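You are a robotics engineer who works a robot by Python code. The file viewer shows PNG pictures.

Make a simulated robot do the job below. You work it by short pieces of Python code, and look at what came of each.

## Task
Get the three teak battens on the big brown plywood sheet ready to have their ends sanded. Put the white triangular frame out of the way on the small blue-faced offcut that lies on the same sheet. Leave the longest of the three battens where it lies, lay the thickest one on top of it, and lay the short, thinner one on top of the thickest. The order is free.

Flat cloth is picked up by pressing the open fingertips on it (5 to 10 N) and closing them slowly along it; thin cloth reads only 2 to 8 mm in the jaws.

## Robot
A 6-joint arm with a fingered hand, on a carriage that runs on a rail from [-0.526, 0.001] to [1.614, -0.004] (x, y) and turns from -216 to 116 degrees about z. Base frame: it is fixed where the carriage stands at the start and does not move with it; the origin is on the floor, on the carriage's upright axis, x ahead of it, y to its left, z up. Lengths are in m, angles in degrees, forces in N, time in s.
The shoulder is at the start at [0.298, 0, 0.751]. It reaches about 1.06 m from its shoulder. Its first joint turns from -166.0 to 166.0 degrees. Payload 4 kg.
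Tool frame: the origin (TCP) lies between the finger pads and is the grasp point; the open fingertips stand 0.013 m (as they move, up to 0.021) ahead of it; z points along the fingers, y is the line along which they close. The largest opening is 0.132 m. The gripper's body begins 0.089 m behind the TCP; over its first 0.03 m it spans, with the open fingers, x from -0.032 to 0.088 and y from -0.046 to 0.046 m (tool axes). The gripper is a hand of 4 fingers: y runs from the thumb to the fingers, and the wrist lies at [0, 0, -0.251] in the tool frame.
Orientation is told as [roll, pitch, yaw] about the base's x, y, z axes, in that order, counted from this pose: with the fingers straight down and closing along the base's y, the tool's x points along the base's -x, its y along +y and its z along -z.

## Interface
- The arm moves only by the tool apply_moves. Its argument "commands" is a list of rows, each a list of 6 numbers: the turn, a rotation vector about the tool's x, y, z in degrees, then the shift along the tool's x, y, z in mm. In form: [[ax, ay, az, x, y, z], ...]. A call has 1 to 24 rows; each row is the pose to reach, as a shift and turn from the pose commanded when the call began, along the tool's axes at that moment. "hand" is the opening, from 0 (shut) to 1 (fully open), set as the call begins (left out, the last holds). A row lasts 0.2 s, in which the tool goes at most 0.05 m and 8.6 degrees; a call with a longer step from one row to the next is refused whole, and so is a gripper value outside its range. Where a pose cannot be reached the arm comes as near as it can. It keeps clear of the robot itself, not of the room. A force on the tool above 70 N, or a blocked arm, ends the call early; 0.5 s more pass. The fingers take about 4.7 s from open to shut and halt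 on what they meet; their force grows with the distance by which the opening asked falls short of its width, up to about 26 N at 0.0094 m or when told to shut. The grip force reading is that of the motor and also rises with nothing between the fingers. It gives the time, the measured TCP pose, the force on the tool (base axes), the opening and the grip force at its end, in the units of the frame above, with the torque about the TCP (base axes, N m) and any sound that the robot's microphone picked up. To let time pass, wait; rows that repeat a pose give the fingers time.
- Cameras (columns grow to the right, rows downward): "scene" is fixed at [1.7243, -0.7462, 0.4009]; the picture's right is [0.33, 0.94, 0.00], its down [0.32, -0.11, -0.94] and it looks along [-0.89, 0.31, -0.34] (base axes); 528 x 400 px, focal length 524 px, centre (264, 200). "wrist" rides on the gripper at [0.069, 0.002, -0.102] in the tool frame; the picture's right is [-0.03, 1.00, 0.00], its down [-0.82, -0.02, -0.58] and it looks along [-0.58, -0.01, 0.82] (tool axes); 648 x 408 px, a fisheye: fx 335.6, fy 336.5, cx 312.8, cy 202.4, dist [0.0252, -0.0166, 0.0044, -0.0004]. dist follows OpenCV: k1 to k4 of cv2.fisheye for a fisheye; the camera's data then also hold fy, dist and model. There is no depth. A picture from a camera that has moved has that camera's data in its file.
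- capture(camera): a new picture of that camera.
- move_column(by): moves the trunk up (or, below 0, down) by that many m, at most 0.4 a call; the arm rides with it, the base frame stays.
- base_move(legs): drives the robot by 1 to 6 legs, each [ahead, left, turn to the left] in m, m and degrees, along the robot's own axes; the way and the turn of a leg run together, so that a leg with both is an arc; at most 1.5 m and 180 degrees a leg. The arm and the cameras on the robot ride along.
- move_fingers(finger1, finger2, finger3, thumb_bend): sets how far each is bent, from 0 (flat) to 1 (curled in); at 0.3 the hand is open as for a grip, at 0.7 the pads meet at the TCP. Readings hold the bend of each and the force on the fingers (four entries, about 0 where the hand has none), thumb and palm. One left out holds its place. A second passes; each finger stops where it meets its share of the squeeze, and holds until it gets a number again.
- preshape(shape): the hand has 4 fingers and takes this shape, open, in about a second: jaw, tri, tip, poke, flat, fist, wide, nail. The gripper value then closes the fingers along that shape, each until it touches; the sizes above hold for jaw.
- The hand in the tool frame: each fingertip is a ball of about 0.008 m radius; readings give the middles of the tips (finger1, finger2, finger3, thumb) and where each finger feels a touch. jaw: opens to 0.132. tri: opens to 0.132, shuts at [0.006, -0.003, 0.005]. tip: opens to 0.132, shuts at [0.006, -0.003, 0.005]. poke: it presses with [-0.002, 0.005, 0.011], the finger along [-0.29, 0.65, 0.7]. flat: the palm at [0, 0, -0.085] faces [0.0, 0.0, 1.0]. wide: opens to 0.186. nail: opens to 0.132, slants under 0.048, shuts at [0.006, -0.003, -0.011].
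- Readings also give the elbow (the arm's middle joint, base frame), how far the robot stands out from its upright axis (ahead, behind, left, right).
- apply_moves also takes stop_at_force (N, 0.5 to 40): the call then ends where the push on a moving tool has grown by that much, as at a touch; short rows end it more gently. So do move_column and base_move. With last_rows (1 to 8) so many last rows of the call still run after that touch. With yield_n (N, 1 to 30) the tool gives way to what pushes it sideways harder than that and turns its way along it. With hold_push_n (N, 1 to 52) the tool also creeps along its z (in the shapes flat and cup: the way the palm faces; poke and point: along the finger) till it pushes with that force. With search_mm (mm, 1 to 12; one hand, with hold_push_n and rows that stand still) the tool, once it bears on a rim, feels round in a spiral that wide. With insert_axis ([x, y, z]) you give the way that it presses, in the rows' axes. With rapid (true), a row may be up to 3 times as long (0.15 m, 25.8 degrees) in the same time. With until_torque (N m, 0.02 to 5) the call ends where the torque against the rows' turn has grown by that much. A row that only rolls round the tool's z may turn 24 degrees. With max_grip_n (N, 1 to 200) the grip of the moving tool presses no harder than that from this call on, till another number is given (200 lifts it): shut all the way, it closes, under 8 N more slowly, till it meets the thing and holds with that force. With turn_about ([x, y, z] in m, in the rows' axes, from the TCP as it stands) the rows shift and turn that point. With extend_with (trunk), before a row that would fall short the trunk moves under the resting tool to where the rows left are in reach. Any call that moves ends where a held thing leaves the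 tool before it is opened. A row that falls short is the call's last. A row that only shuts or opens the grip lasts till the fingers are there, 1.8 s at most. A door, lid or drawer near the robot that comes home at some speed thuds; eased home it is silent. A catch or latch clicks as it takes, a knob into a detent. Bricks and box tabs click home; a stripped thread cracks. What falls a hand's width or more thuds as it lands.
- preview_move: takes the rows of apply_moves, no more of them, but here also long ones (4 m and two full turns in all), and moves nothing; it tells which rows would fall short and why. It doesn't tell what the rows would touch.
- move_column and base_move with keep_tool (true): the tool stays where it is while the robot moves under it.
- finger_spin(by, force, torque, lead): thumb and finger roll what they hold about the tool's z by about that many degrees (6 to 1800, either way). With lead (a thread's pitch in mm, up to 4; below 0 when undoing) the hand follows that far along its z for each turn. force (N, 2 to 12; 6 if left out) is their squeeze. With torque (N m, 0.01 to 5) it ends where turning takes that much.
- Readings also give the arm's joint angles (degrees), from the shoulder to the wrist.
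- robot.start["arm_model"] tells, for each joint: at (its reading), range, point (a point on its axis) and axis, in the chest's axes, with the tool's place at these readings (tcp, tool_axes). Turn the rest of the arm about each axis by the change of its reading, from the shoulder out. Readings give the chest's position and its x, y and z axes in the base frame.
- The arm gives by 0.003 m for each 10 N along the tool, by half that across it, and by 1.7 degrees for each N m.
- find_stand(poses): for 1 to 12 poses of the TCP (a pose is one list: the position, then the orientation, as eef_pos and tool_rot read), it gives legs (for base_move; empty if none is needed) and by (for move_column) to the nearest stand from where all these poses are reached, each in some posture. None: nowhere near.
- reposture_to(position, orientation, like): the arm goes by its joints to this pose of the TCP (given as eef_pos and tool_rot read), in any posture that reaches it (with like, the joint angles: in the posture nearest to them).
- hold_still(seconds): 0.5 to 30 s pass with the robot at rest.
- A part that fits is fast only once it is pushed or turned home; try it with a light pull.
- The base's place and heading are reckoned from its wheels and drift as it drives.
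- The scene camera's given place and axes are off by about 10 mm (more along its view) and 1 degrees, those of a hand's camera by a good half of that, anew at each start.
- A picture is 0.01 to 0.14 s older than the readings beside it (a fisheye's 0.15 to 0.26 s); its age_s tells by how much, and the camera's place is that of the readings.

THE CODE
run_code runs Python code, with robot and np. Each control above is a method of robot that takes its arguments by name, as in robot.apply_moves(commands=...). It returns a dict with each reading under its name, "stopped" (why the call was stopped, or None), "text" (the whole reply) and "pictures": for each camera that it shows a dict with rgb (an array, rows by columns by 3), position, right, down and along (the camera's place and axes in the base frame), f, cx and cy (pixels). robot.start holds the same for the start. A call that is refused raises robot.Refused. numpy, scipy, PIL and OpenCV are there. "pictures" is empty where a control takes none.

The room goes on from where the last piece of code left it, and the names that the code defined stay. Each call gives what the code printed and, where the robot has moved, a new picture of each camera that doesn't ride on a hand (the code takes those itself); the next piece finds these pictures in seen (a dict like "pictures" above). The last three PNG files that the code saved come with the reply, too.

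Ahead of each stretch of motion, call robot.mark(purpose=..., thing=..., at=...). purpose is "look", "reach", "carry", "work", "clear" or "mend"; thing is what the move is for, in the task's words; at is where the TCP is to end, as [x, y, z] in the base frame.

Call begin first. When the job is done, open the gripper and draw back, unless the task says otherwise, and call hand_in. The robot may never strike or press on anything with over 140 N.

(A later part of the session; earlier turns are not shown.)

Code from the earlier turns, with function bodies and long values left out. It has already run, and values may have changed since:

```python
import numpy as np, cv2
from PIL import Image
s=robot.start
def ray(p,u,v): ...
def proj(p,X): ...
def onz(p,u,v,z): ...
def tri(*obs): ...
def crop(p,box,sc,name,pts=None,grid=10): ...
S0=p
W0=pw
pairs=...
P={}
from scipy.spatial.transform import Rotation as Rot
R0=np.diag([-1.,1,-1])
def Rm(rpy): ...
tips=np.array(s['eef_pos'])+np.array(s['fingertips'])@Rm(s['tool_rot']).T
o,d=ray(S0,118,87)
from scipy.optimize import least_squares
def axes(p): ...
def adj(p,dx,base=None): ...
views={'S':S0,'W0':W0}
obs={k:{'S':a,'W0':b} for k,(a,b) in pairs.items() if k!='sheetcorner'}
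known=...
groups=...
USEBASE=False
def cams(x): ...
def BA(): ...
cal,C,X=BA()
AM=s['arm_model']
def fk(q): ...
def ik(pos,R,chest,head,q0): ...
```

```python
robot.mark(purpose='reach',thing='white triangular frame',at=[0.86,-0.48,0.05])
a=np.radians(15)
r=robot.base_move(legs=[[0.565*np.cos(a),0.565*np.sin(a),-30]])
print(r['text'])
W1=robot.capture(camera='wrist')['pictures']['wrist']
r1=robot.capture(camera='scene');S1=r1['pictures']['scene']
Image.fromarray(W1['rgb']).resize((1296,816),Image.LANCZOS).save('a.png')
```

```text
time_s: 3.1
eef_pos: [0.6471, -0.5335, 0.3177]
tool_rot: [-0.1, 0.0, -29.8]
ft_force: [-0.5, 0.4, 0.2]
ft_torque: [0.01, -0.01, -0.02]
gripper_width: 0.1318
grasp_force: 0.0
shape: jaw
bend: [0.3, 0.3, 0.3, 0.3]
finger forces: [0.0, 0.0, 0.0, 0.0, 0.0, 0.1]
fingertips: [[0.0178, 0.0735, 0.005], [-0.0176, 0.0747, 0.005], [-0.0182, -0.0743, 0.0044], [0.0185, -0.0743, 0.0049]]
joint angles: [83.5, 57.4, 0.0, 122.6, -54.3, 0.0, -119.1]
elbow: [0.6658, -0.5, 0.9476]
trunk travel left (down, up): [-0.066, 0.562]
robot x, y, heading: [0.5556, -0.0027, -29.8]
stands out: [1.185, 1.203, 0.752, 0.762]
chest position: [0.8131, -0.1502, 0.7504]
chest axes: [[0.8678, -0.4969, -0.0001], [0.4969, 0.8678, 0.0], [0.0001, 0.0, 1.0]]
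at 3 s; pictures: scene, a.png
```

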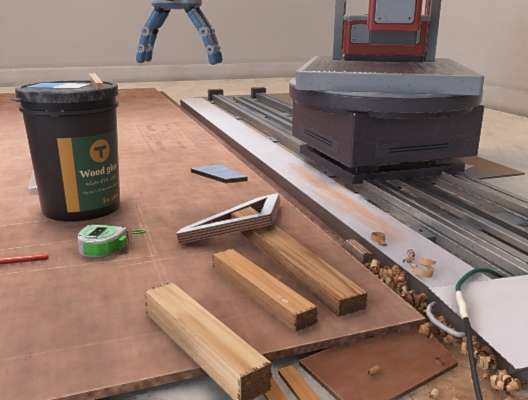

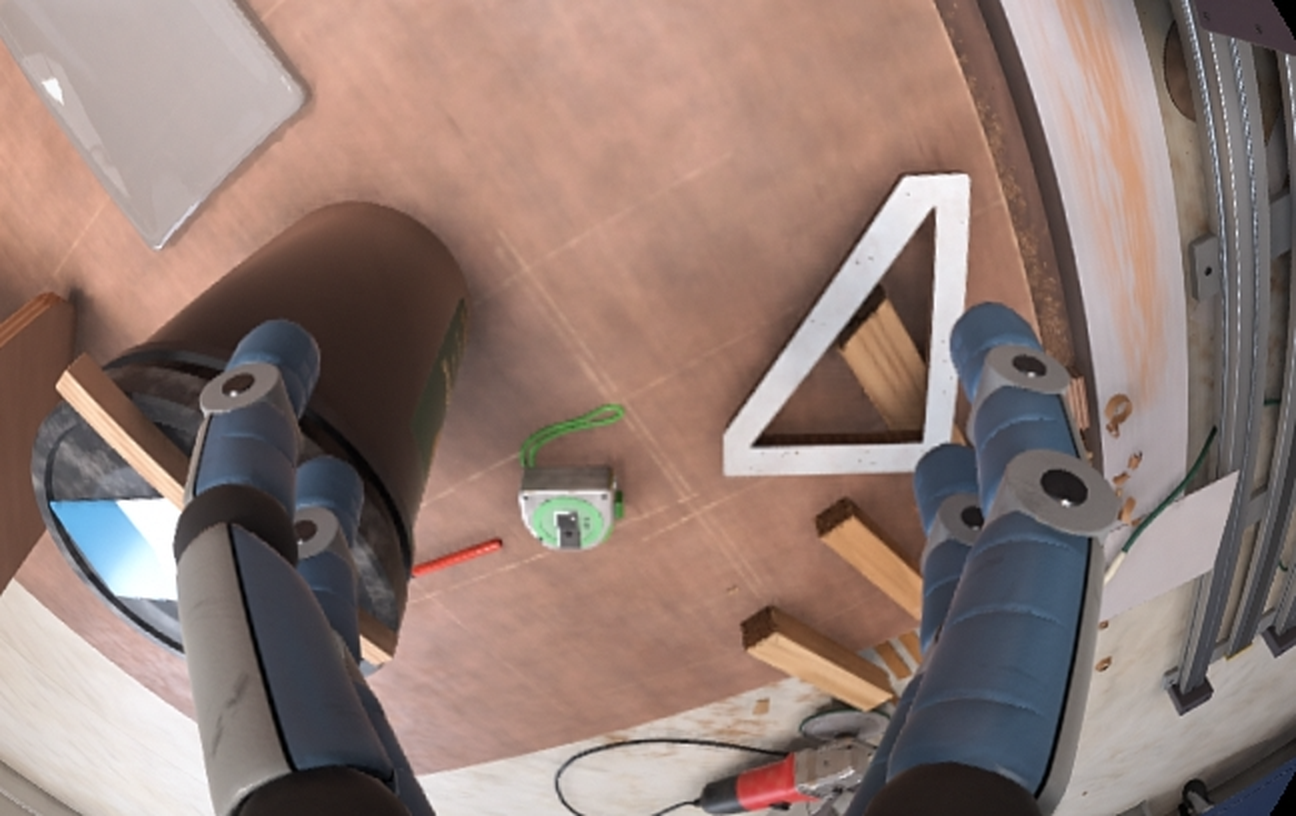

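```python
crop(W1,(350,75,500,250),7,'a.png')
crop(W1,(360,240,470,365),9,'b.png')
tips1=np.array(r['eef_pos'])+np.array(r['fingertips'])@Rm(r['tool_rot']).T
print(proj(C['S'],tips1))
crop(S1,(125,0,235,75),12,'c.png',pts=proj(C['S'],tips1))
```

```text
[[217.7368  58.3732]
 [213.6705  59.8115]
 [141.0152  58.455 ]
 [148.0383  57.3013]]
at 3 s; pictures: a.png, b.png, c.png
```

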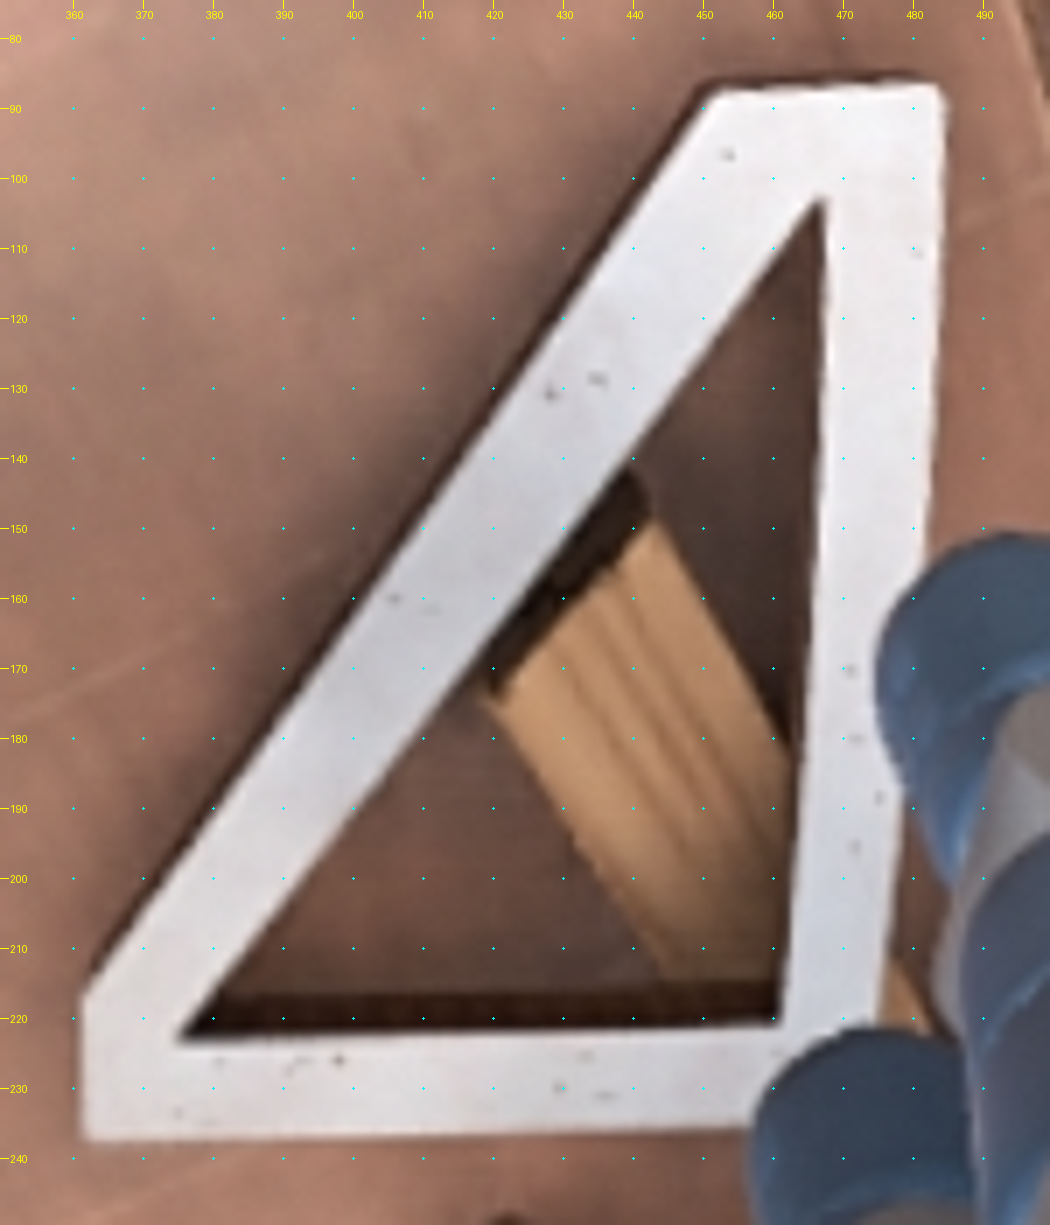

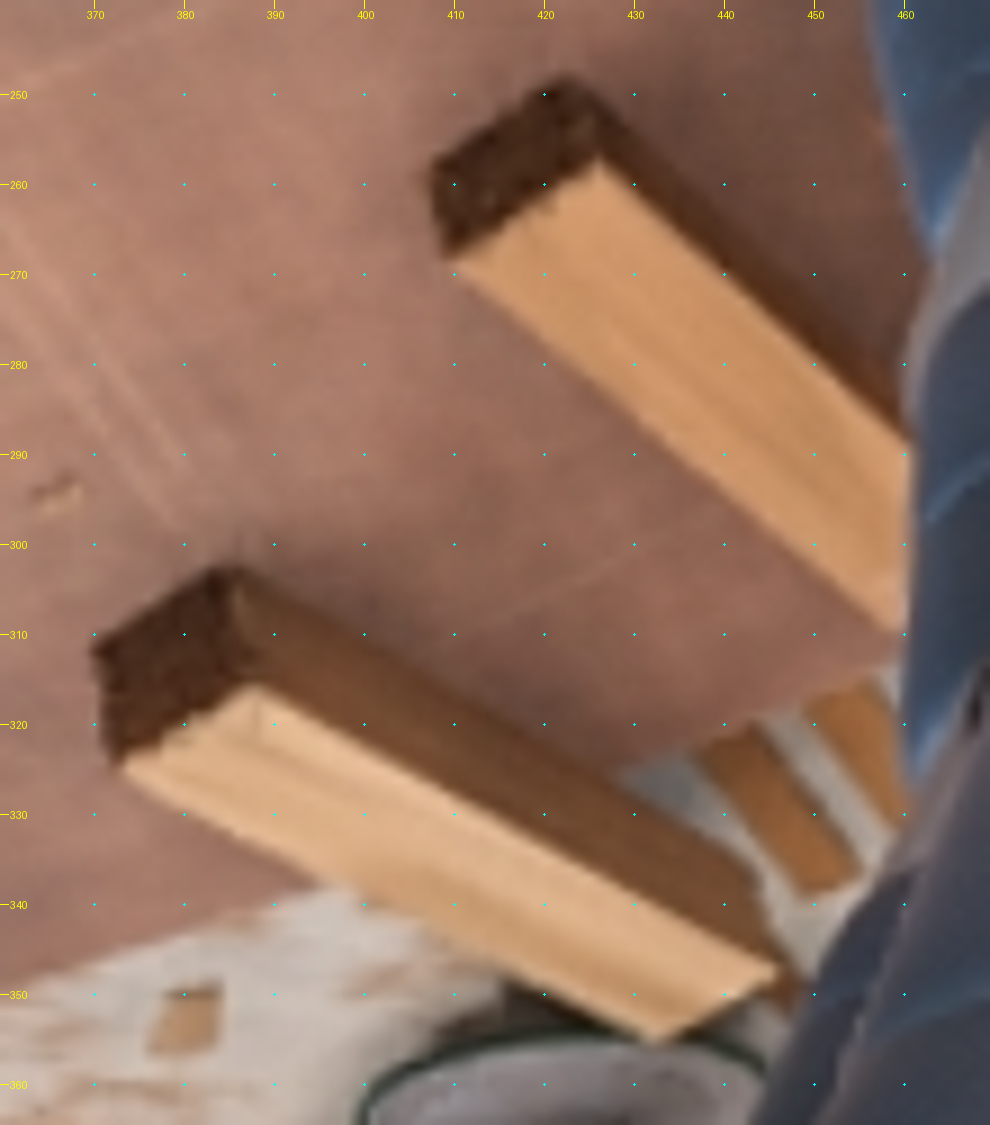

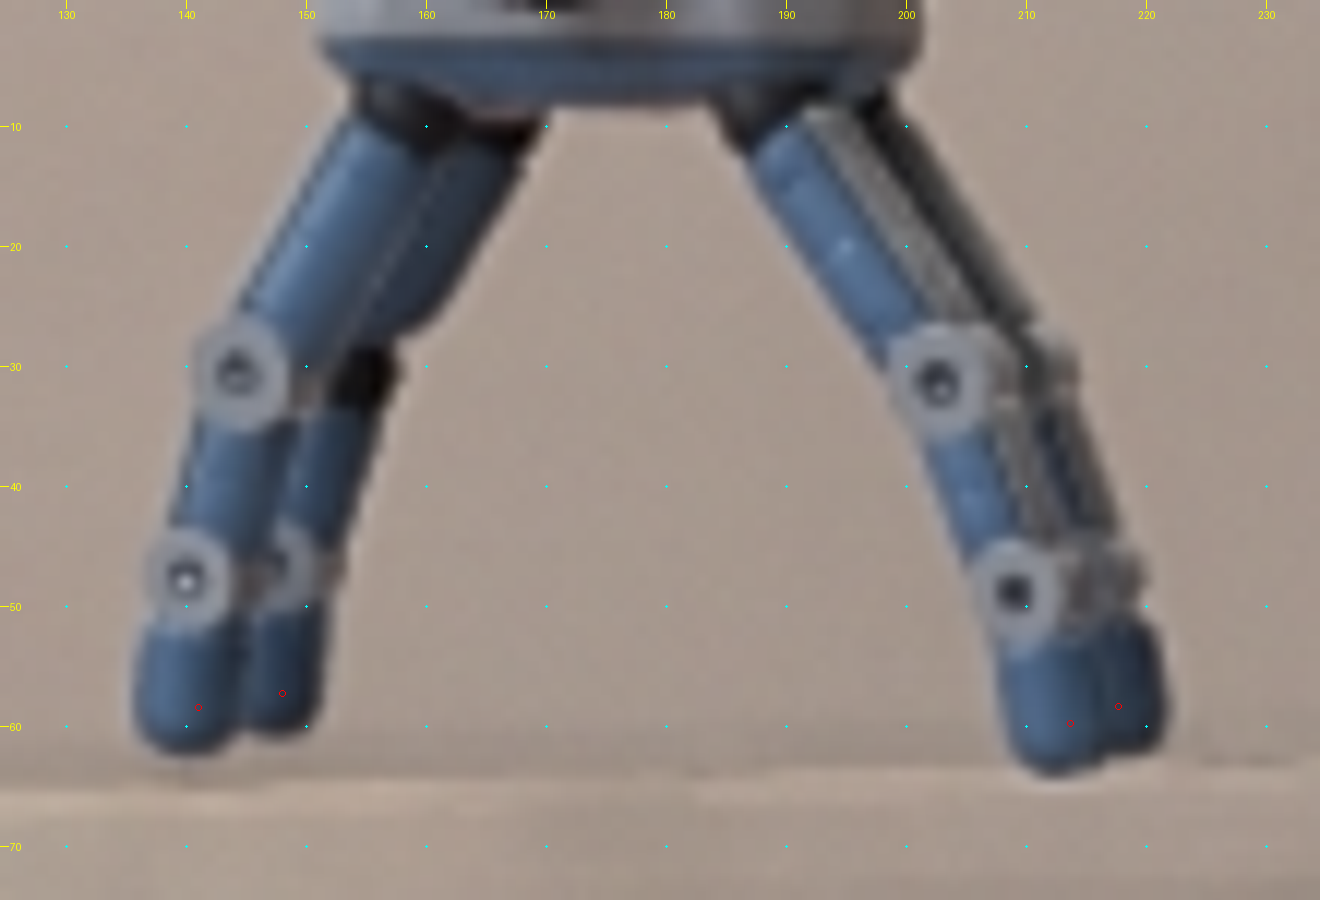

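```python
views['W1']=W1;USEBASE=True
for k,uv in {'fr_L1':(361.2,237.6),'fr_L2':(361,217),'fr_R1':(451.5,87.7),'fr_R2':(484.4,86.2),'fr_inL':(374.3,223.6),'fr_inR':(467.5,101.5),'fr_inA':(461.3,221),
 'long_fl':(418.5,175.3),'long_fr':(443,148.3),'short_fl':(409.3,268.7),'short_fr':(426,257),'thick_fl':(372.3,324.7),'thick_fr':(388,315.3)}.items(): obs[k]['W1']=uv
obs['thick_nl']={'S':(240.5,377),'W1':(432.5,355.7)};obs['thick_nr']={'S':(271,362.5),'W1':(446.5,347.5)}
groups[3]+=['thick_nl','thick_nr']
obs['thick_flb']={'S':(146.7,314.5),'W0':(224.7,372.7),'W1':(369.7,311.3)}
obs['short_flb']={'S':(212.8,268),'W0':(261.7,357.2),'W1':(407.3,257.8)}
groups.append(['thick_flb','short_flb'])
known+=[('S1',tips1[0],(217.3,58.3),.6),('S1',tips1[1],(212.7,59.8),.6),('S1',tips1[2],(140,58.2),.6),('S1',tips1[3],(147.3,57.2),.6)]
cal,C,X=BA()
fk_=['fr_L1','fr_L2','fr_R1','fr_R2','fr_apex','fr_inL','fr_inR','fr_inA']
def framefit(X):
    F=np.array([X[k] for k in fk_]);c=F.mean(0);n=np.linalg.svd(F-c)[2][2];n*=np.sign(n[2])
    ex=(X['fr_R1']-X['fr_L2'])+(X['fr_inR']-X['fr_inL']);ex-=n*(ex@n);ex/=np.linalg.norm(ex)
    ez=-n;ey=np.cross(ez,ex);Rf=np.stack([ex,ey,ez],1)
    o=(X['fr_R1']+X['fr_L2'])/2;o-=n*((o-c)@n)
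    return o,Rf,(F-o)@Rf
of,Rf,L=framefit(X)
print(of,Rf,np.degrees(np.arccos(-Rf[2,2])));print(L)
def area(Pn):
    x,y=Pn[:,0],Pn[:,1];x1,y1=np.roll(x,-1),np.roll(y,-1);cr=x*y1-x1*y;A=cr.sum()/2
    return abs(A),np.array([((x+x1)*cr).sum(),((y+y1)*cr).sum()])/(6*A)
A1,c1=area(L[:5]);A2,c2=area(L[5:]);com=(A1*c1-A2*c2)/(A1-A2);print(A1-A2,com)
for t in(0.015,0.018,0.02): print(t,proj(C['S'],[X['fr_L1']+t*Rf[:,2],X['fr_apex']+t*Rf[:,2]]))
```

```text
cost 15.527730045178576 scene [0.0063 0.0032 0.0077] [0.4958 0.1361 0.0847] wrist [-0.0016 -0.0076 -0.0108] [ 0.3687 -0.2638 -0.0598] base [0.0058 0.001 ] -0.2621038257528914
blueA [ 0.4649 -0.4853  0.0322] [1.8 1.3 1.9] {'S': [0.0, 0.0], 'W0': [-0.0, -0.0]}
blueB [ 0.4543 -0.4038  0.0322] [1.9 1.4 1.9] {'S': [0.0, 0.3], 'W0': [0.0, -0.0]}
blueC [ 0.5795 -0.373   0.0321] [1.9 1.4 1.9] {'S': [-0.3, -0.1], 'W0': [0.2, 0.1]}
blueD [ 0.5822 -0.4264  0.0321] [1.8 1.2 1.9] {'S': [0.1, -0.1], 'W0': [-0.1, 0.0]}
fr_L1 [ 0.895  -0.6033  0.0444] [2.3 1.7 2. ] {'S': [-0.6, -0.1], 'W0': [-0.1, -0.1], 'W1': [0.6, -0.1]}
fr_L2 [ 0.8633 -0.5882  0.0387] [2.1 1.5 2.1] {'S': [0.1, 0.1], 'W0': [-0.4, 0.4], 'W1': [0.1, -0.3]}
fr_R1 [ 0.7481 -0.4021  0.0384] [1.6 1.3 2.1] {'S': [-0.0, 0.1], 'W0': [-0.1, 0.1], 'W1': [0.1, -0.1]}
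fr_R2 [ 0.7616 -0.3637  0.0478] [1.8 1.4 2.1] {'S': [0.3, -0.2], 'W0': [-0.1, -0.3], 'W1': [-0.1, 0.1]}
fr_apex [ 0.9502 -0.4517  0.0804] [3.1 1.9 1.9] {'S': [-0.1, 0.0], 'W0': [0.1, 0.0]}
fr_inL [ 0.8798 -0.576   0.0449] [2.2 1.5 2. ] {'S': [0.1, 0.1], 'W0': [0.2, 0.2], 'W1': [-0.3, -0.0]}
fr_inR [ 0.7714 -0.3912  0.0455] [1.7 1.4 2.1] {'S': [-0.2, -0.1], 'W0': [0.4, -0.2], 'W1': [-0.1, 0.2]}
fr_inA [ 0.9215 -0.4594  0.0725] [2.4 1.6 1.9] {'S': [-0.0, 0.0], 'W0': [-0.1, 0.1], 'W1': [0.0, -0.1]}
long_fl [ 0.8375 -0.4882  0.0449] [1.9 1.4 2. ] {'S': [0.2, -0.4], 'W0': [-0.4, 0.4], 'W1': [0.1, -0.1]}
long_fr [ 0.8158 -0.4437  0.0452] [1.9 1.3 2. ] {'S': [0.2, 0.4], 'W0': [-0.1, 0.5], 'W1': [-0.2, -0.3]}
long_nl [ 1.1874 -0.4431  0.0451] [4.1 2.9 2.1] {'S': [0.2, -0.1], 'W0': [-0.5, -0.3]}
long_nr [ 1.1839 -0.4004  0.0452] [4.1 2.9 2.1] {'S': [-0.0, 0.1], 'W0': [0.0, -0.2]}
short_fl [ 0.9996 -0.5649  0.0456] [2.9 2.  2. ] {'S': [0.2, -0.1], 'W0': [-0.8, -0.4], 'W1': [0.2, 0.2]}
short_fr [ 0.9893 -0.5307  0.0457] [2.8 1.9 2. ] {'S': [-0.2, 0.1], 'W0': [-0.1, -0.2], 'W1': [0.4, 0.0]}
short_nl [ 1.2035 -0.512   0.0456] [4.1 2.9 2.1] {'S': [-0.2, 0.0], 'W0': [0.6, 0.4]}
short_nr [ 1.1948 -0.4786  0.0457] [4.1 2.8 2.1] {'S': [-0.1, 0.1], 'W0': [0.4, -0.1]}
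thick_fl [ 1.0987 -0.6802  0.0557] [3.5 2.5 2.1] {'S': [0.3, 0.0], 'W0': [-0.3, -0.1], 'W1': [-0.2, 0.1]}
thick_fr [ 1.0867 -0.6428  0.0557] [3.4 2.3 2.1] {'S': [0.2, -0.0], 'W0': [0.0, 0.2], 'W1': [-0.4, 0.0]}
thick_nl [ 1.3064 -0.615   0.0559] [4.6 3.2 2.1] {'S': [-0.2, 0.1], 'W1': [0.4, -0.4]}
thick_nr [ 1.2946 -0.5781  0.0556] [4.5 3.1 2.1] {'S': [-0.0, -0.1], 'W1': [0.1, 0.2]}
thick_flb [ 1.1005 -0.6815  0.0211] [3.5 2.5 2.2] {'S': [-0.3, -0.0], 'W0': [0.3, -0.1], 'W1': [0.2, -0.0]}
short_flb [ 0.9989 -0.5643  0.0211] [2.9 2.  2.2] {'S': [0.4, -0.1], 'W0': [0.2, -0.5], 'W1': [-0.6, 0.4]}
[ 0.8057 -0.4952  0.0386] [[-0.5166  0.8232  0.2355]
 [ 0.8562  0.4962  0.1436]
 [ 0.0014  0.2758 -0.9612]] 16.00990209855741
[[-0.1387  0.0214  0.    ]
 [-0.1094  0.0013  0.0001]
 [ 0.1094 -0.0013  0.0001]
 [ 0.1353  0.0314 -0.0003]
 [-0.0374  0.152   0.0001]
 [-0.1075  0.0227 -0.0002]
 [ 0.1068  0.0253  0.0002]
 [-0.0292  0.1225 -0.0001]]
0.013314215444549915 [-0.0057  0.0508]
0.015 [[177.3375 241.3165]
 [271.8356 221.8695]]
0.018 [[177.7608 242.9855]
 [272.2144 223.5732]]
0.02 [[178.0427 244.0972]
 [272.4668 224.708 ]]
at 3 s; pictures: none, as the robot has not moved
```

```python
from scipy.spatial import ConvexHull
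def inside(poly,pts):
    h=ConvexHull(poly);return (pts@h.equations[:,:2].T+h.equations[:,2]).max(1)
B=np.array([X[k][:2] for k in groups[0]]);Ab,cb=area(B);print(cb)
def edgepts(poly,n=150): return np.concatenate([np.linspace(poly[i],poly[(i+1)%len(poly)],n) for i in range(len(poly))])
Bp=edgepts(B,100)
ho=ConvexHull(L[:5,:2]).equations;hi=ConvexHull(L[5:,:2]).equations
def place_axes(ang): # ang: world direction of the frame's y (towards the apex)
    a=np.radians(ang);return np.array([[-np.sin(a),np.cos(a)],[np.cos(a),np.sin(a)]])
def margin(ang,c):
    M=place_axes(ang);q=(Bp-c)@M+com
    m=((q@ho[:,:2].T+ho[:,2]).max(1)<0)&((q@hi[:,:2].T+hi[:,2]).max(1)>0.002)
    if m.sum()<3: return -1
    try: return -inside(q[m],com[None])[0]
    except: return -1
out=[]
for ang in range(-30,100,10):
    g=np.arange(-0.032,0.0321,0.004);Mg=np.array([[margin(ang,cb+[dx,dy]) for dy in g] for dx in g])
    from scipy.ndimage import minimum_filter
    fp=np.ones((5,5),bool);fp[0,0]=fp[0,4]=fp[4,0]=fp[4,4]=False
    Mm=minimum_filter(Mg,footprint=fp,mode='constant',cval=-1);i,j=np.unravel_index(Mm.argmax(),Mm.shape)
    print(ang,round(g[i],3),round(g[j],3),round(Mm[i,j],4),round(Mg[i,j],4))
```

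```text
[ 0.5157 -0.4235]
-30 0.008 0.004 0.0204 0.0257
-20 0.0 0.0 0.0234 0.0297
-10 -0.004 0.0 0.0242 0.0329
0 -0.012 -0.004 0.0253 0.0342
10 -0.012 -0.004 0.0253 0.0342
20 -0.012 -0.004 0.0253 0.0342
30 -0.012 -0.004 0.023 0.0342
40 -0.008 0.0 0.022 0.0316
50 -0.008 -0.008 0.0192 0.0288
60 -0.004 -0.008 0.0157 0.0258
70 0.0 -0.004 0.0135 0.0193
80 -0.024 -0.024 0.0128 0.0217
90 -0.016 -0.016 0.0163 0.0253
at 3 s; pictures: none, as the robot has not moved
```

```python
from scipy.spatial.transform import Slerp
from scipy.interpolate import BSpline
st={'p':np.array(r['eef_pos']),'R':Rm(r['tool_rot']),'r':r}
def rows_of(poses):
    return [list(map(float,np.concatenate([np.degrees(Rot.from_matrix(st['R'].T@R).as_rotvec()),1000*st['R'].T@(p-st['p'])]))) for p,R in poses]
def path(via,R1,step=0.035,rstep=6.5,rwin=(0,1),n=None):
    Pn=np.array([st['p']]+[np.array(v,float) for v in via]);k=min(2,len(Pn)-1)
    t=np.concatenate([[0]*k,np.linspace(0,1,len(Pn)-k+1),[1]*k])
    c=BSpline(t,Pn,k)(np.linspace(0,1,600));sl=np.concatenate([[0],np.cumsum(np.linalg.norm(np.diff(c,axis=0),axis=1))])
    sp=Slerp([0,1],Rot.from_matrix([st['R'],R1]))
    for N in ([n] if n else range(2,25)):
        u=(np.arange(N)+.5)/N;v=np.minimum(1,np.minimum(u,1-u)/0.25+0.1);f=np.cumsum(v)/v.sum()
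        ps=np.stack([np.interp(f*sl[-1],sl,c[:,i]) for i in range(3)],1)
        Rs=sp(np.clip((f-rwin[0])/(rwin[1]-rwin[0]),0,1))
        dp=np.linalg.norm(np.diff(np.vstack([st['p'],ps]),axis=0),axis=1).max()
        Ra=Rot.concatenate([Rot.from_matrix(st['R']),Rs]);dr=np.degrees((Ra[:-1].inv()*Ra[1:]).magnitude()).max()
        if dp<=step and dr<=rstep: break
    return list(zip(ps,Rs.as_matrix()))
def show(r):
    print({k:r.get(k) for k in['time_s','stopped','eef_pos','tool_rot','ft_force','ft_torque','gripper_width','grasp_force','finger forces','fingertips','joint angles']})
def run(poses,**kw):
    r=robot.apply_moves(commands=rows_of(poses),**kw);st['r']=r
    if r['stopped']: st['p'],st['R']=np.array(r['eef_pos']),Rm(r['tool_rot'])
    else: st['p'],st['R']=np.array(poses[-1][0]),poses[-1][1]
    print(r['text']);print('cmd-meas',st['p']-r['eef_pos'],np.degrees(Rot.from_matrix(st['R']@Rm(r['tool_rot']).T).as_rotvec()));return r
def joints(poses):
    q=np.array(st['r']['joint angles'],float);ch=np.array(st['r']['chest position']);hd=st['r']['robot x, y, heading'][2]
    for p_,R in poses:
        q,c=ik(p_,R,ch,hd,q);print(p_,np.round(q),round(c,5))
def rpy(R): return Rot.from_matrix(R@R0.T).as_euler('xyz',degrees=True)
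Rg=Rf.copy();print(rpy(Rg))
pg=of+Rf@np.array([-0.0337,0.0695,0.003]);pre=pg-0.085*Rf[:,2]
print(pg,pre)
ps=path([pre-0.09*Rf[:,2],pre],Rg,rwin=(0,0.9))
joints(ps);print(robot.preview_move(commands=rows_of(ps))['text'])
```

```text
[ 16.0097   0.0778 -58.8975]
[ 0.881  -0.4891  0.0549] [ 0.861  -0.5013  0.1366]
[ 0.6553 -0.5327  0.3136] [  83.   58.    0.  123.  -32.   -0. -139.] 0.0
[ 0.674  -0.5308  0.3041] [  81.   59.    0.  123.  -67.   -1. -100.] 0.0
[ 0.7027 -0.5277  0.2886] [ 78.  62.  -0. 122. -80.  -2. -81.] 0.0
[ 0.7307 -0.5245  0.2721] [ 75.  64.  -0. 121. -83.  -3. -72.] 0.0
[ 0.758  -0.5212  0.2545] [ 72.  67.  -0. 120. -83.  -5. -65.] 0.0
[ 0.7843 -0.5177  0.2354] [ 69.  70.  -0. 118. -83.  -7. -59.] 0.0
[ 0.809  -0.5139  0.2144] [ 67.  73.  -0. 116. -83.  -9. -53.] 0.0
[ 0.8314 -0.5099  0.1909] [ 65.  76.  -0. 114. -82. -11. -48.] 0.0
[ 0.8499 -0.5056  0.1644] [ 63.  80.  -0. 111. -82. -13. -43.] 0.0
[ 0.8584 -0.5026  0.1453] [ 62.  83.  -0. 109. -79. -14. -46.] 0.0
[ 0.861  -0.5013  0.1366] [ 62.  84.  -0. 108. -77. -14. -47.] 0.0
every row is in reach
fingertips at the last pose, as now bent (base frame): [[0.914, -0.449, 0.153], [0.933, -0.48, 0.153], [0.811, -0.553, 0.112], [0.792, -0.522, 0.112]]
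at 3 s; pictures: scene
```

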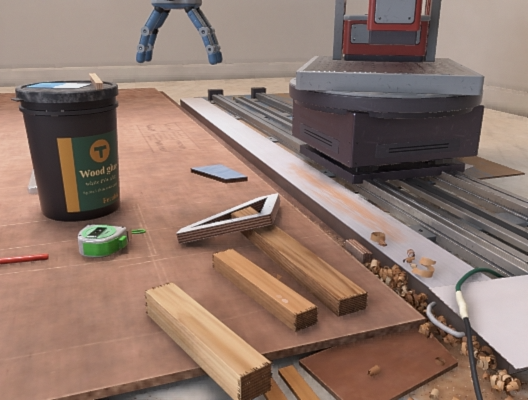

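```python
robot.mark(purpose='reach',thing='white triangular frame',at=pg.tolist())
r=robot.preshape(shape='wide');show(r)
r=run(ps,hand=0.84)
robot_pic=robot.capture(camera='wrist');W2=robot_pic['pictures']['wrist'];show(robot_pic)
S2=robot.capture(camera='scene')['pictures']['scene']
c2=adj(W2,cal[6:12])
crop(W2,(0,0,648,408),2,'a.png',pts=proj(c2,list(X.values())),grid=0)
```

```text
{'time_s': 4.0, 'stopped': None, 'eef_pos': [0.6468, -0.5333, 0.3178], 'tool_rot': [-0.1, 0.0, -29.8], 'ft_force': [-0.3, -0.2, 0.0], 'ft_torque': [-0.02, -0.02, 0.02], 'gripper_width': 0.1838, 'grasp_force': 0.2, 'finger forces': [0.1, 0.1, 0.0, 0.0, 0.0, 0.1], 'fingertips': [[0.018, 0.1001, -0.0118], [-0.0178, 0.1004, -0.0112], [-0.0173, -0.1009, -0.0116], [0.0182, -0.101, -0.014]], 'joint angles': [83.5, 57.4, 0.0, 122.6, -54.4, 0.0, -119.1]}
time_s: 6.7
eef_pos: [0.8607, -0.5021, 0.1364]
tool_rot: [16.3, 0.2, -58.9]
ft_force: [1.2, 0.9, -0.4]
ft_torque: [0.06, -0.03, -0.01]
gripper_width: 0.1586
grasp_force: 0.0
shape: wide
bend: [0.19, 0.19, 0.18, 0.11]
finger forces: [0.0, 0.0, 0.0, 0.0, 0.0, 0.1]
fingertips: [[0.0184, 0.0864, -0.002], [-0.0176, 0.0854, -0.0017], [-0.0175, -0.0866, -0.0019], [0.0176, -0.0865, -0.0031]]
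joint angles: [61.7, 84.3, 0.0, 107.3, -79.9, -13.6, -44.0]
elbow: [0.8027, -0.5756, 0.7522]
joints allow a turn about the tool's z of: [220.0, -130.0]
trunk travel left (down, up): [-0.066, 0.562]
robot x, y, heading: [0.5604, -0.003, -29.7]
stands out: [1.186, 1.203, 0.751, 0.761]
chest position: [0.8138, -0.1496, 0.7516]
chest axes: [[0.8681, -0.4964, 0.0], [0.4964, 0.8681, 0.0], [0.0, 0.0, 1.0]]
cmd-meas [0.0003 0.0008 0.0002] [-0.2546  0.1854  0.0032]
{'time_s': None, 'stopped': None, 'eef_pos': None, 'tool_rot': None, 'ft_force': None, 'ft_torque': None, 'gripper_width': None, 'grasp_force': None, 'finger forces': None, 'fingertips': None, 'joint angles': None}
at 7 s; pictures: scene, a.png
```

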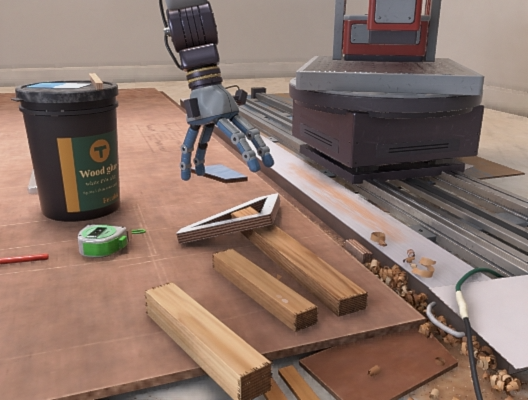

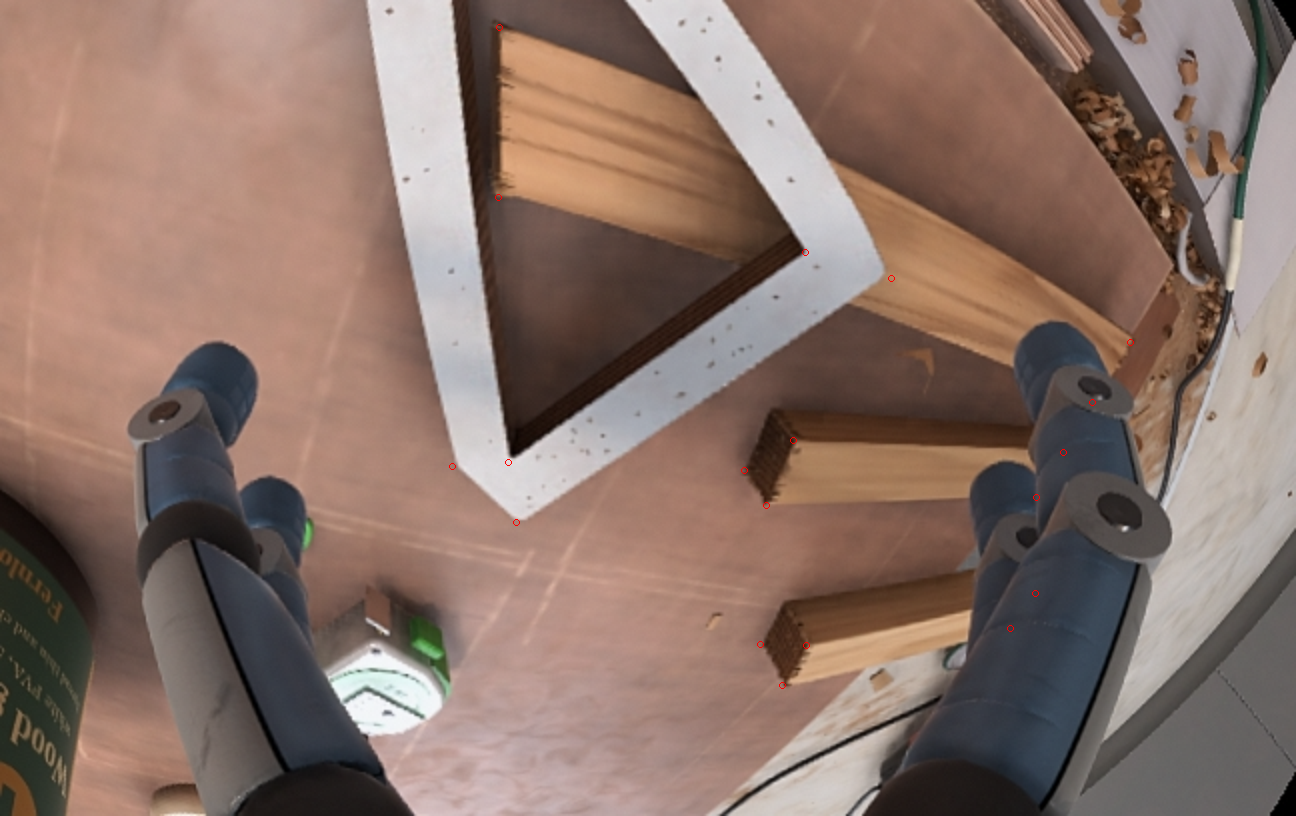

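```python
crop(W2,(215,0,455,270),5,'a.png')
crop(W2,(360,140,600,355),6,'b.png')
tips2=np.array(r['eef_pos'])+np.array(r['fingertips'])@Rm(r['tool_rot']).T
print(proj(C['S'],tips2),proj(c2,tips2))
crop(S2,(170,120,285,190),12,'c.png',pts=proj(C['S'],tips2))
r2=r
for W,rr in[(W0,s),(W2,r)]:
    Rr=Rm(rr['tool_rot']);print(Rr.T@(W['position']-rr['eef_pos']),(Rr.T@axes(W)).T.ravel())
```

```text
[[268.6059 161.3456]
 [254.3896 166.1955]
 [186.4614 175.8598]
 [200.0154 171.0124]] [[525.9657 177.7484]
 [499.8446 244.5237]
 [131.5859 251.1815]
 [103.9393 189.8362]]
[ 0.0692  0.0017 -0.1008] [-0.0255  0.9997 -0.0007 -0.8167 -0.0213 -0.5766 -0.5765 -0.0142  0.8169]
[ 0.0678  0.0036 -0.1008] [-0.0271  0.9996  0.0017 -0.8169 -0.0212 -0.5765 -0.5762 -0.017   0.8172]
at 7 s; pictures: a.png, b.png, c.png
```

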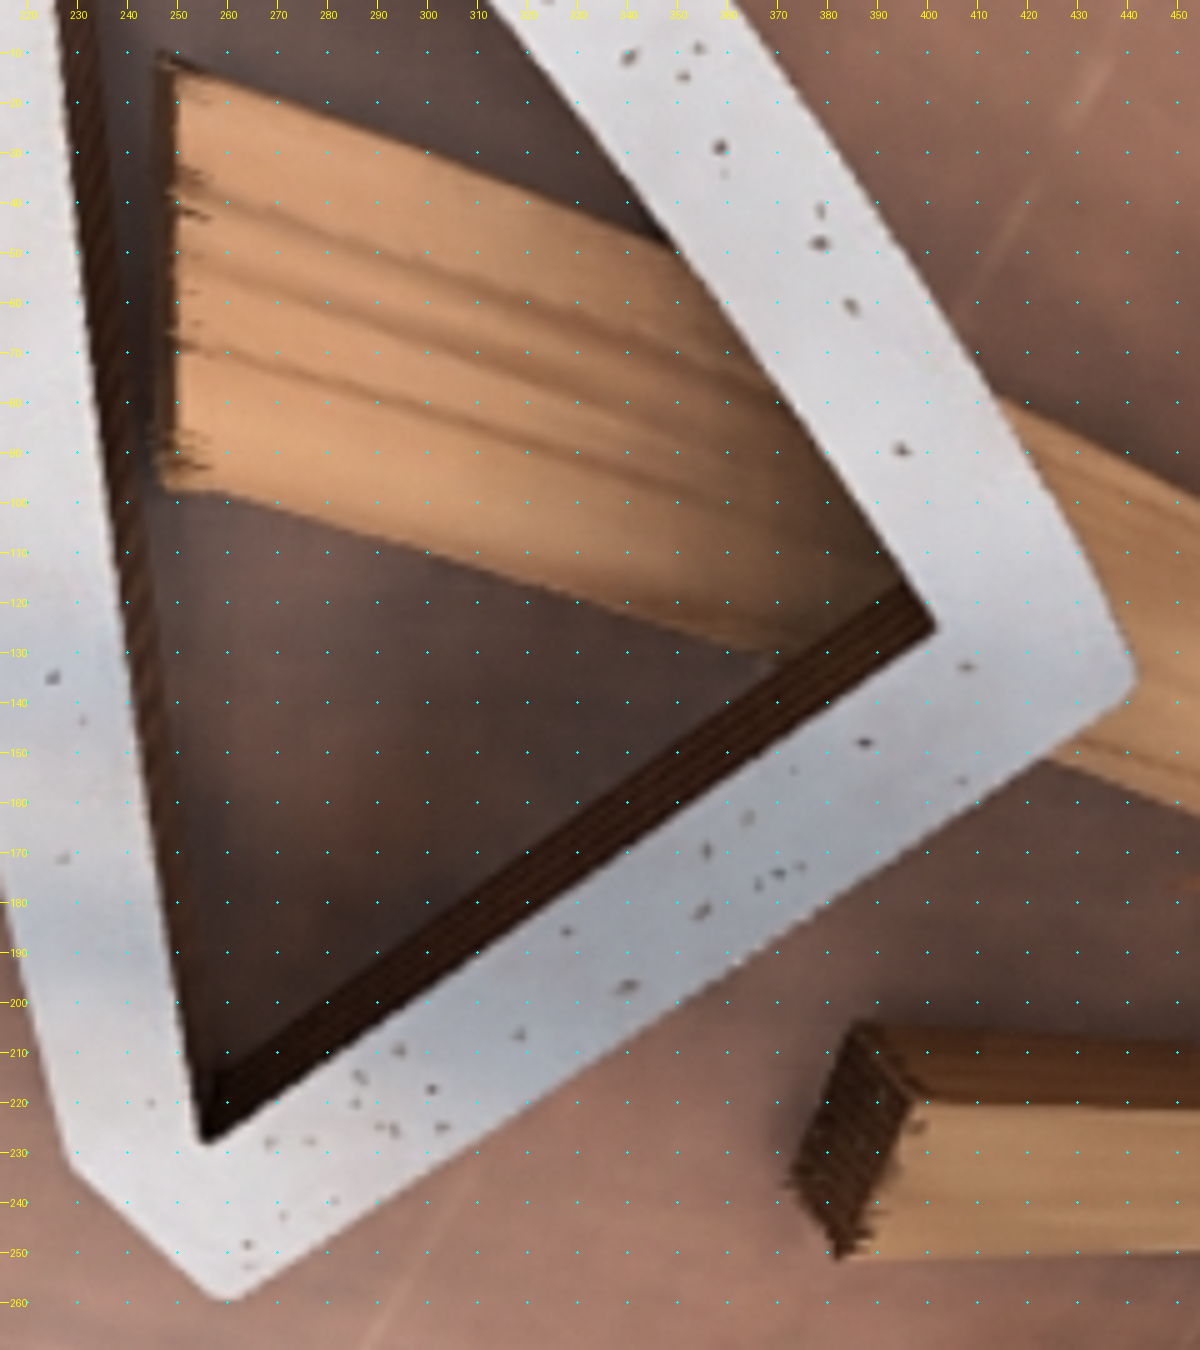

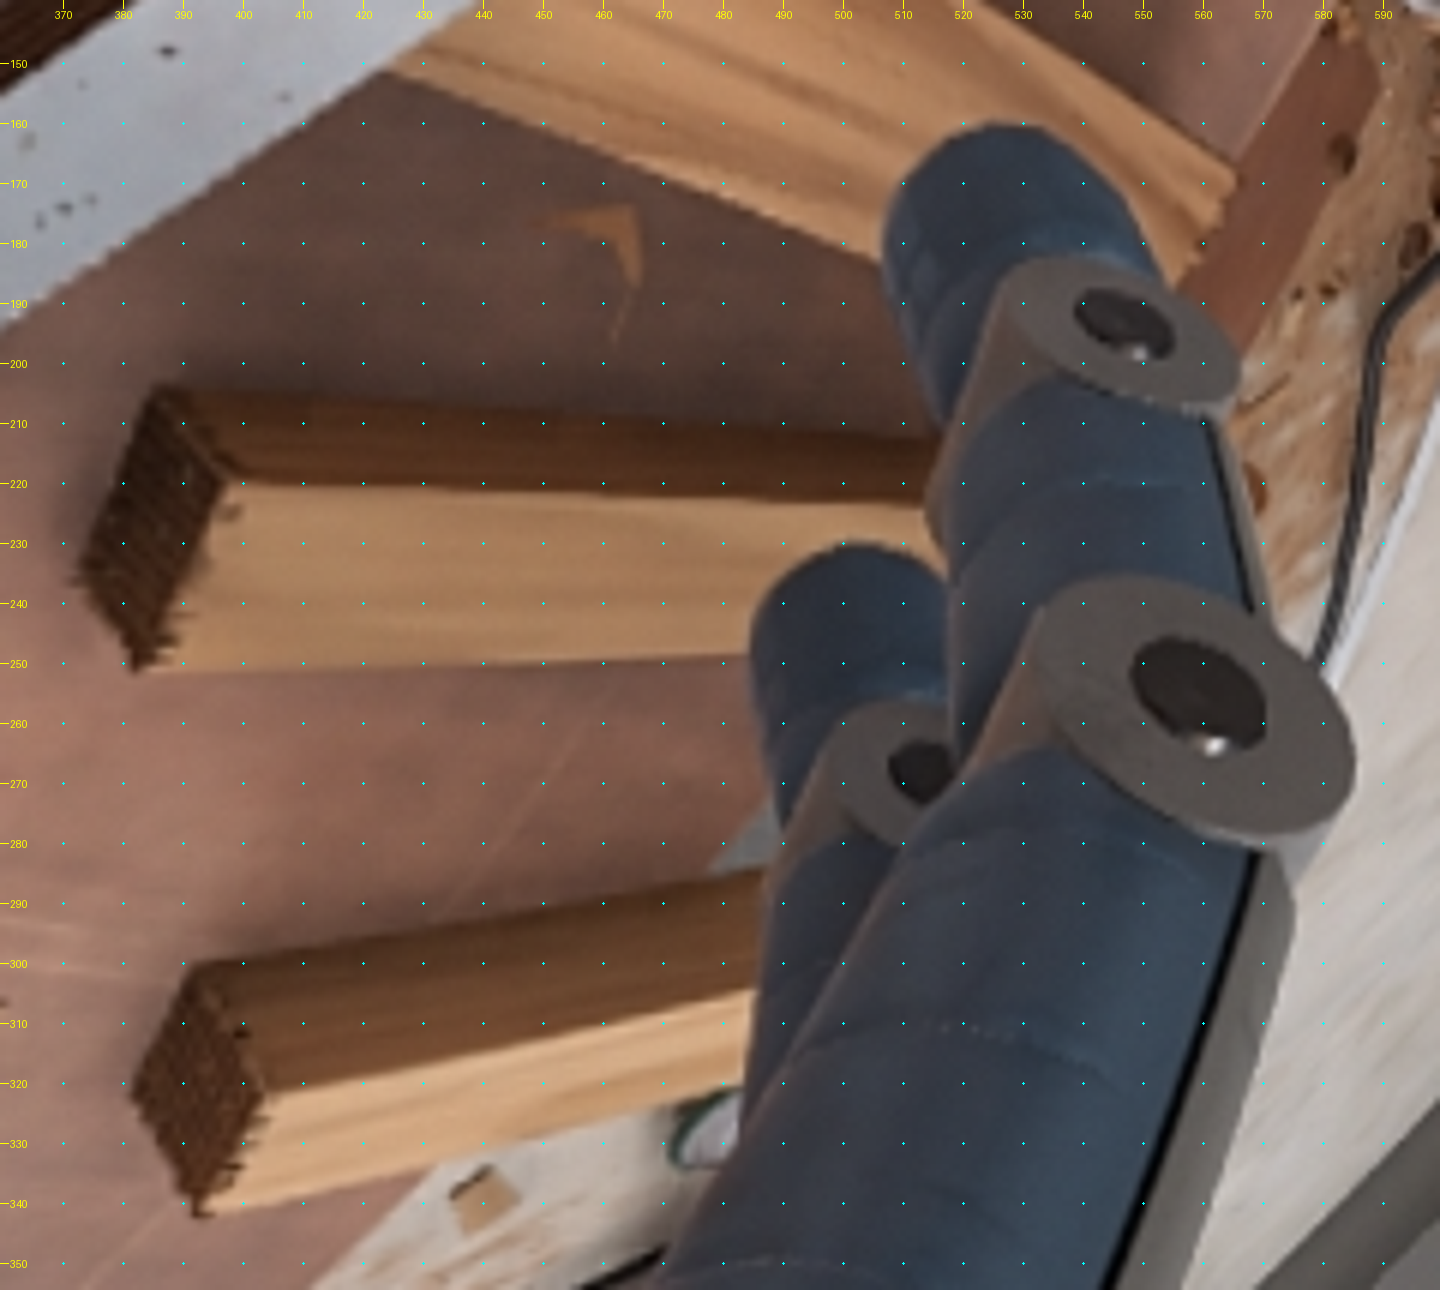

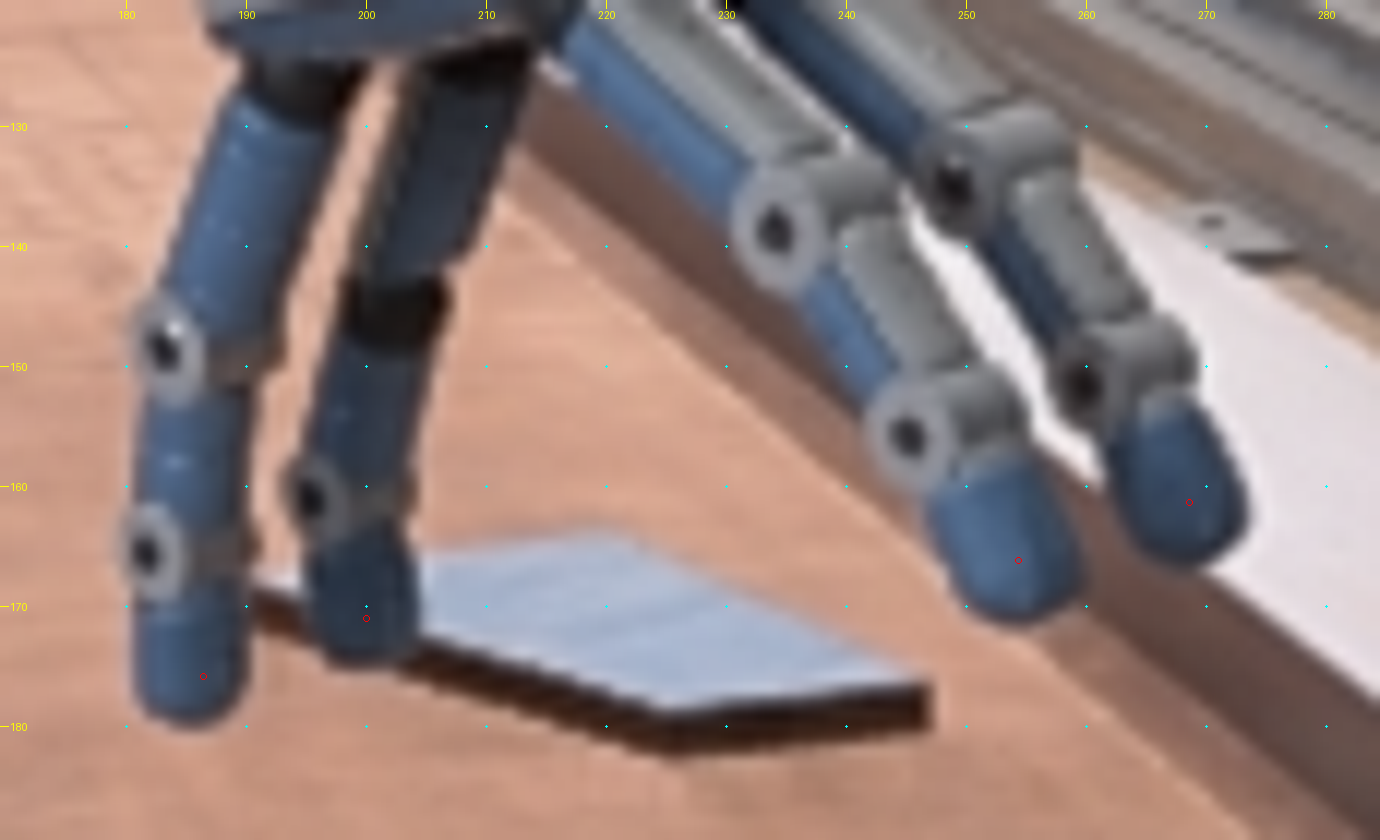

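```python
print(robot_pic.keys(),robot_pic['text'])
W2b=robot.capture(camera='wrist')['pictures']['wrist'];print(W2b['position'],W2['position'],W2b['along'],W2['along'])
print({k:v['position'] for k,v in r['pictures'].items()})
g=lambda p:cv2.cvtColor(p['rgb'],cv2.COLOR_RGB2GRAY).astype(np.float32)[0:280,170:470]
print(cv2.phaseCorrelate(g(W2),g(W2b)))
views['W2']=W2
for k,uv in {'fr_L1':(259.3,260.7),'fr_L2':(228.3,232.5),'fr_apex':(443,137),'fr_inL':(254.8,229.3),'fr_inA':(402.3,125.2),
 'long_fl':(249.7,95.5),'long_fr':(249.8,12.2),'short_fl':(383.5,251.7),'short_fr':(397.5,219.6),'thick_fl':(392.5,342.5),'thick_fr':(404,322.7),'long_nr':(565.5,168.5),
 'short_flb':(372.5,234.5),'thick_flb':(381.3,321)}.items(): obs[k]['W2']=uv
known+=[('S2',tips2[0],(268.2,161.6),.8),('S2',tips2[1],(254.1,166.2),.8),('S2',tips2[2],(185.4,175.3),.8),('S2',tips2[3],(199.6,170.6),.8)]
cal,C,X=BA()
of,Rf,L=framefit(X);print(of,rpy(Rf));print(L)
for v,Y,uv,sg in known: print(v,proj(C['S' if v[0]=='S' else v],Y)[0]-uv)
```

```text
dict_keys(['stopped', 'text', 'taken', 'pictures']) taken
[ 0.8046 -0.4572  0.2344] [ 0.8046 -0.4572  0.2344] [ 0.4786 -0.381  -0.7911] [ 0.4786 -0.381  -0.7911]
{}
((-0.0014937416860334451, 0.009840627134224178), 1.0082302762843944)
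cost 22.903457673368802 scene [0.0079 0.0027 0.0059] [ 0.4644  0.0939 -0.0693] wrist [-0.0018 -0.0077 -0.0108] [ 0.2904 -0.1478 -0.0938] base [0.0048 0.0004] -0.25269765763970986
blueA [ 0.4648 -0.4852  0.0317] [1.6 1.2 1.3] {'S': [0.0, -0.0], 'W0': [-0.0, 0.0]}
blueB [ 0.454  -0.4036  0.0318] [1.8 1.2 1.3] {'S': [-0.0, 0.3], 'W0': [0.0, -0.0]}
blueC [ 0.5795 -0.3725  0.0317] [1.8 1.2 1.2] {'S': [-0.3, -0.0], 'W0': [0.2, 0.1]}
blueD [ 0.5824 -0.426   0.0317] [1.7 1.1 1.2] {'S': [0.1, -0.1], 'W0': [-0.0, 0.0]}
fr_L1 [ 0.8966 -0.6029  0.0442] [0.8 0.9 1. ] {'S': [-0.6, 0.0], 'W0': [-0.1, 0.0], 'W1': [0.8, 0.1], 'W2': [-0.1, -0.1]}
fr_L2 [ 0.8652 -0.5879  0.0385] [0.7 0.8 1.1] {'S': [0.0, 0.3], 'W0': [-0.4, 0.6], 'W1': [0.3, 0.1], 'W2': [-0.2, -0.1]}
fr_R1 [ 0.7486 -0.4016  0.0383] [1.1 0.8 1.3] {'S': [-0.1, 0.1], 'W0': [-0.2, 0.1], 'W1': [0.1, -0.1]}
fr_R2 [ 0.762  -0.3631  0.0477] [1.2 0.8 1.4] {'S': [0.2, -0.2], 'W0': [-0.2, -0.2], 'W1': [-0.0, 0.1]}
fr_apex [ 0.9488 -0.4514  0.0799] [1.2 0.6 1.1] {'S': [-0.8, -0.0], 'W0': [-0.2, -0.7], 'W2': [0.3, -0.1]}
fr_inL [ 0.8809 -0.5753  0.0445] [0.7 0.8 1. ] {'S': [0.3, 0.2], 'W0': [0.3, 0.2], 'W1': [-0.1, -0.3], 'W2': [-0.0, 0.2]}
fr_inR [ 0.7719 -0.3906  0.0455] [1.2 0.8 1.3] {'S': [-0.3, -0.1], 'W0': [0.3, -0.2], 'W1': [0.0, 0.2]}
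fr_inA [ 0.9217 -0.4589  0.0726] [1.  0.6 1.1] {'S': [-0.2, -0.0], 'W0': [-0.2, -0.0], 'W1': [-0.2, -0.4], 'W2': [0.2, -0.0]}
long_fl [ 0.8374 -0.4869  0.0449] [0.6 0.6 1.1] {'S': [0.4, -0.6], 'W0': [-0.1, 0.2], 'W1': [0.4, -0.8], 'W2': [-0.0, 0.4]}
long_fr [ 0.816  -0.443   0.0452] [0.6 0.6 1. ] {'S': [0.1, 0.3], 'W0': [-0.1, 0.5], 'W1': [-0.2, -0.5], 'W2': [0.1, 0.0]}
long_nl [ 1.1881 -0.4415  0.0452] [2.1 1.4 1.1] {'S': [0.2, -0.0], 'W0': [-0.4, -0.4]}
long_nr [ 1.1837 -0.3978  0.0452] [1.8 1.  1. ] {'S': [0.3, -0.2], 'W0': [0.4, -0.6], 'W2': [-0.4, 0.3]}
short_fl [ 1.0006 -0.5642  0.0458] [1.1 0.8 1. ] {'S': [0.1, -0.3], 'W0': [-0.8, -0.4], 'W1': [0.2, 0.1], 'W2': [0.1, 0.0]}
short_fr [ 0.9907 -0.5301  0.0459] [1.1 0.7 0.9] {'S': [-0.3, 0.1], 'W0': [-0.2, -0.1], 'W1': [0.4, 0.2], 'W2': [-0.0, -0.2]}
short_nl [ 1.2047 -0.5108  0.0458] [2.  1.3 1. ] {'S': [-0.2, 0.0], 'W0': [0.5, 0.3]}
short_nr [ 1.1958 -0.4773  0.046 ] [2.  1.3 1. ] {'S': [-0.1, 0.1], 'W0': [0.3, -0.2]}
thick_fl [ 1.1015 -0.6797  0.0563] [1.4 1.1 0.9] {'S': [0.2, 0.0], 'W0': [-0.3, 0.3], 'W1': [0.0, 0.6], 'W2': [-0.3, -0.3]}
thick_fr [ 1.0891 -0.6423  0.0563] [1.3 1.1 0.9] {'S': [0.1, -0.1], 'W0': [-0.0, 0.5], 'W1': [-0.3, 0.5], 'W2': [-0.1, -0.4]}
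thick_nl [ 1.3084 -0.6139  0.0565] [1.9 1.4 1.1] {'S': [-0.2, 0.1], 'W1': [0.4, -0.4]}
thick_nr [ 1.2965 -0.577   0.0562] [1.8 1.4 1. ] {'S': [-0.0, -0.1], 'W1': [0.1, 0.2]}
thick_flb [ 1.1028 -0.6806  0.0212] [1.3 1.1 1. ] {'S': [-0.1, 0.1], 'W0': [0.4, 0.0], 'W1': [0.4, 0.1], 'W2': [-0.3, 0.1]}
short_flb [ 1.0002 -0.5637  0.0212] [1.1 0.8 1. ] {'S': [0.3, -0.2], 'W0': [0.1, -0.4], 'W1': [-0.6, 0.5], 'W2': [0.0, -0.1]}
[ 0.8069 -0.4947  0.0385] [ 16.1963   0.1163 -58.6784]
[[-0.139   0.0213 -0.0001]
 [-0.1099  0.0014  0.0002]
 [ 0.1099 -0.0014  0.    ]
 [ 0.1358  0.0314 -0.0002]
 [-0.0366  0.1496  0.0002]
 [-0.1072  0.0223 -0.0001]
 [ 0.1072  0.0251  0.0002]
 [-0.029   0.1216 -0.0003]]
W0 [ 2.6    -4.7329]
W0 [ 4.8331 -6.6442]
W0 [-0.2097 -4.0368]
W0 [ 0.2862 -6.4345]
S0 [-0.2066  0.0411]
S0 [-0.026  -0.1165]
S0 [-0.259  -0.3399]
S0 [ 0.0188 -0.1608]
S1 [-0.1112  0.0597]
S1 [ 0.3614 -0.0099]
S1 [ 0.4812 -0.0475]
S1 [ 0.2606 -0.1818]
S2 [-0.0675 -0.1494]
S2 [-0.1961  0.0645]
S2 [0.7981 0.3865]
S2 [0.1561 0.2759]
at 7 s; pictures: none, as the robot has not moved
```

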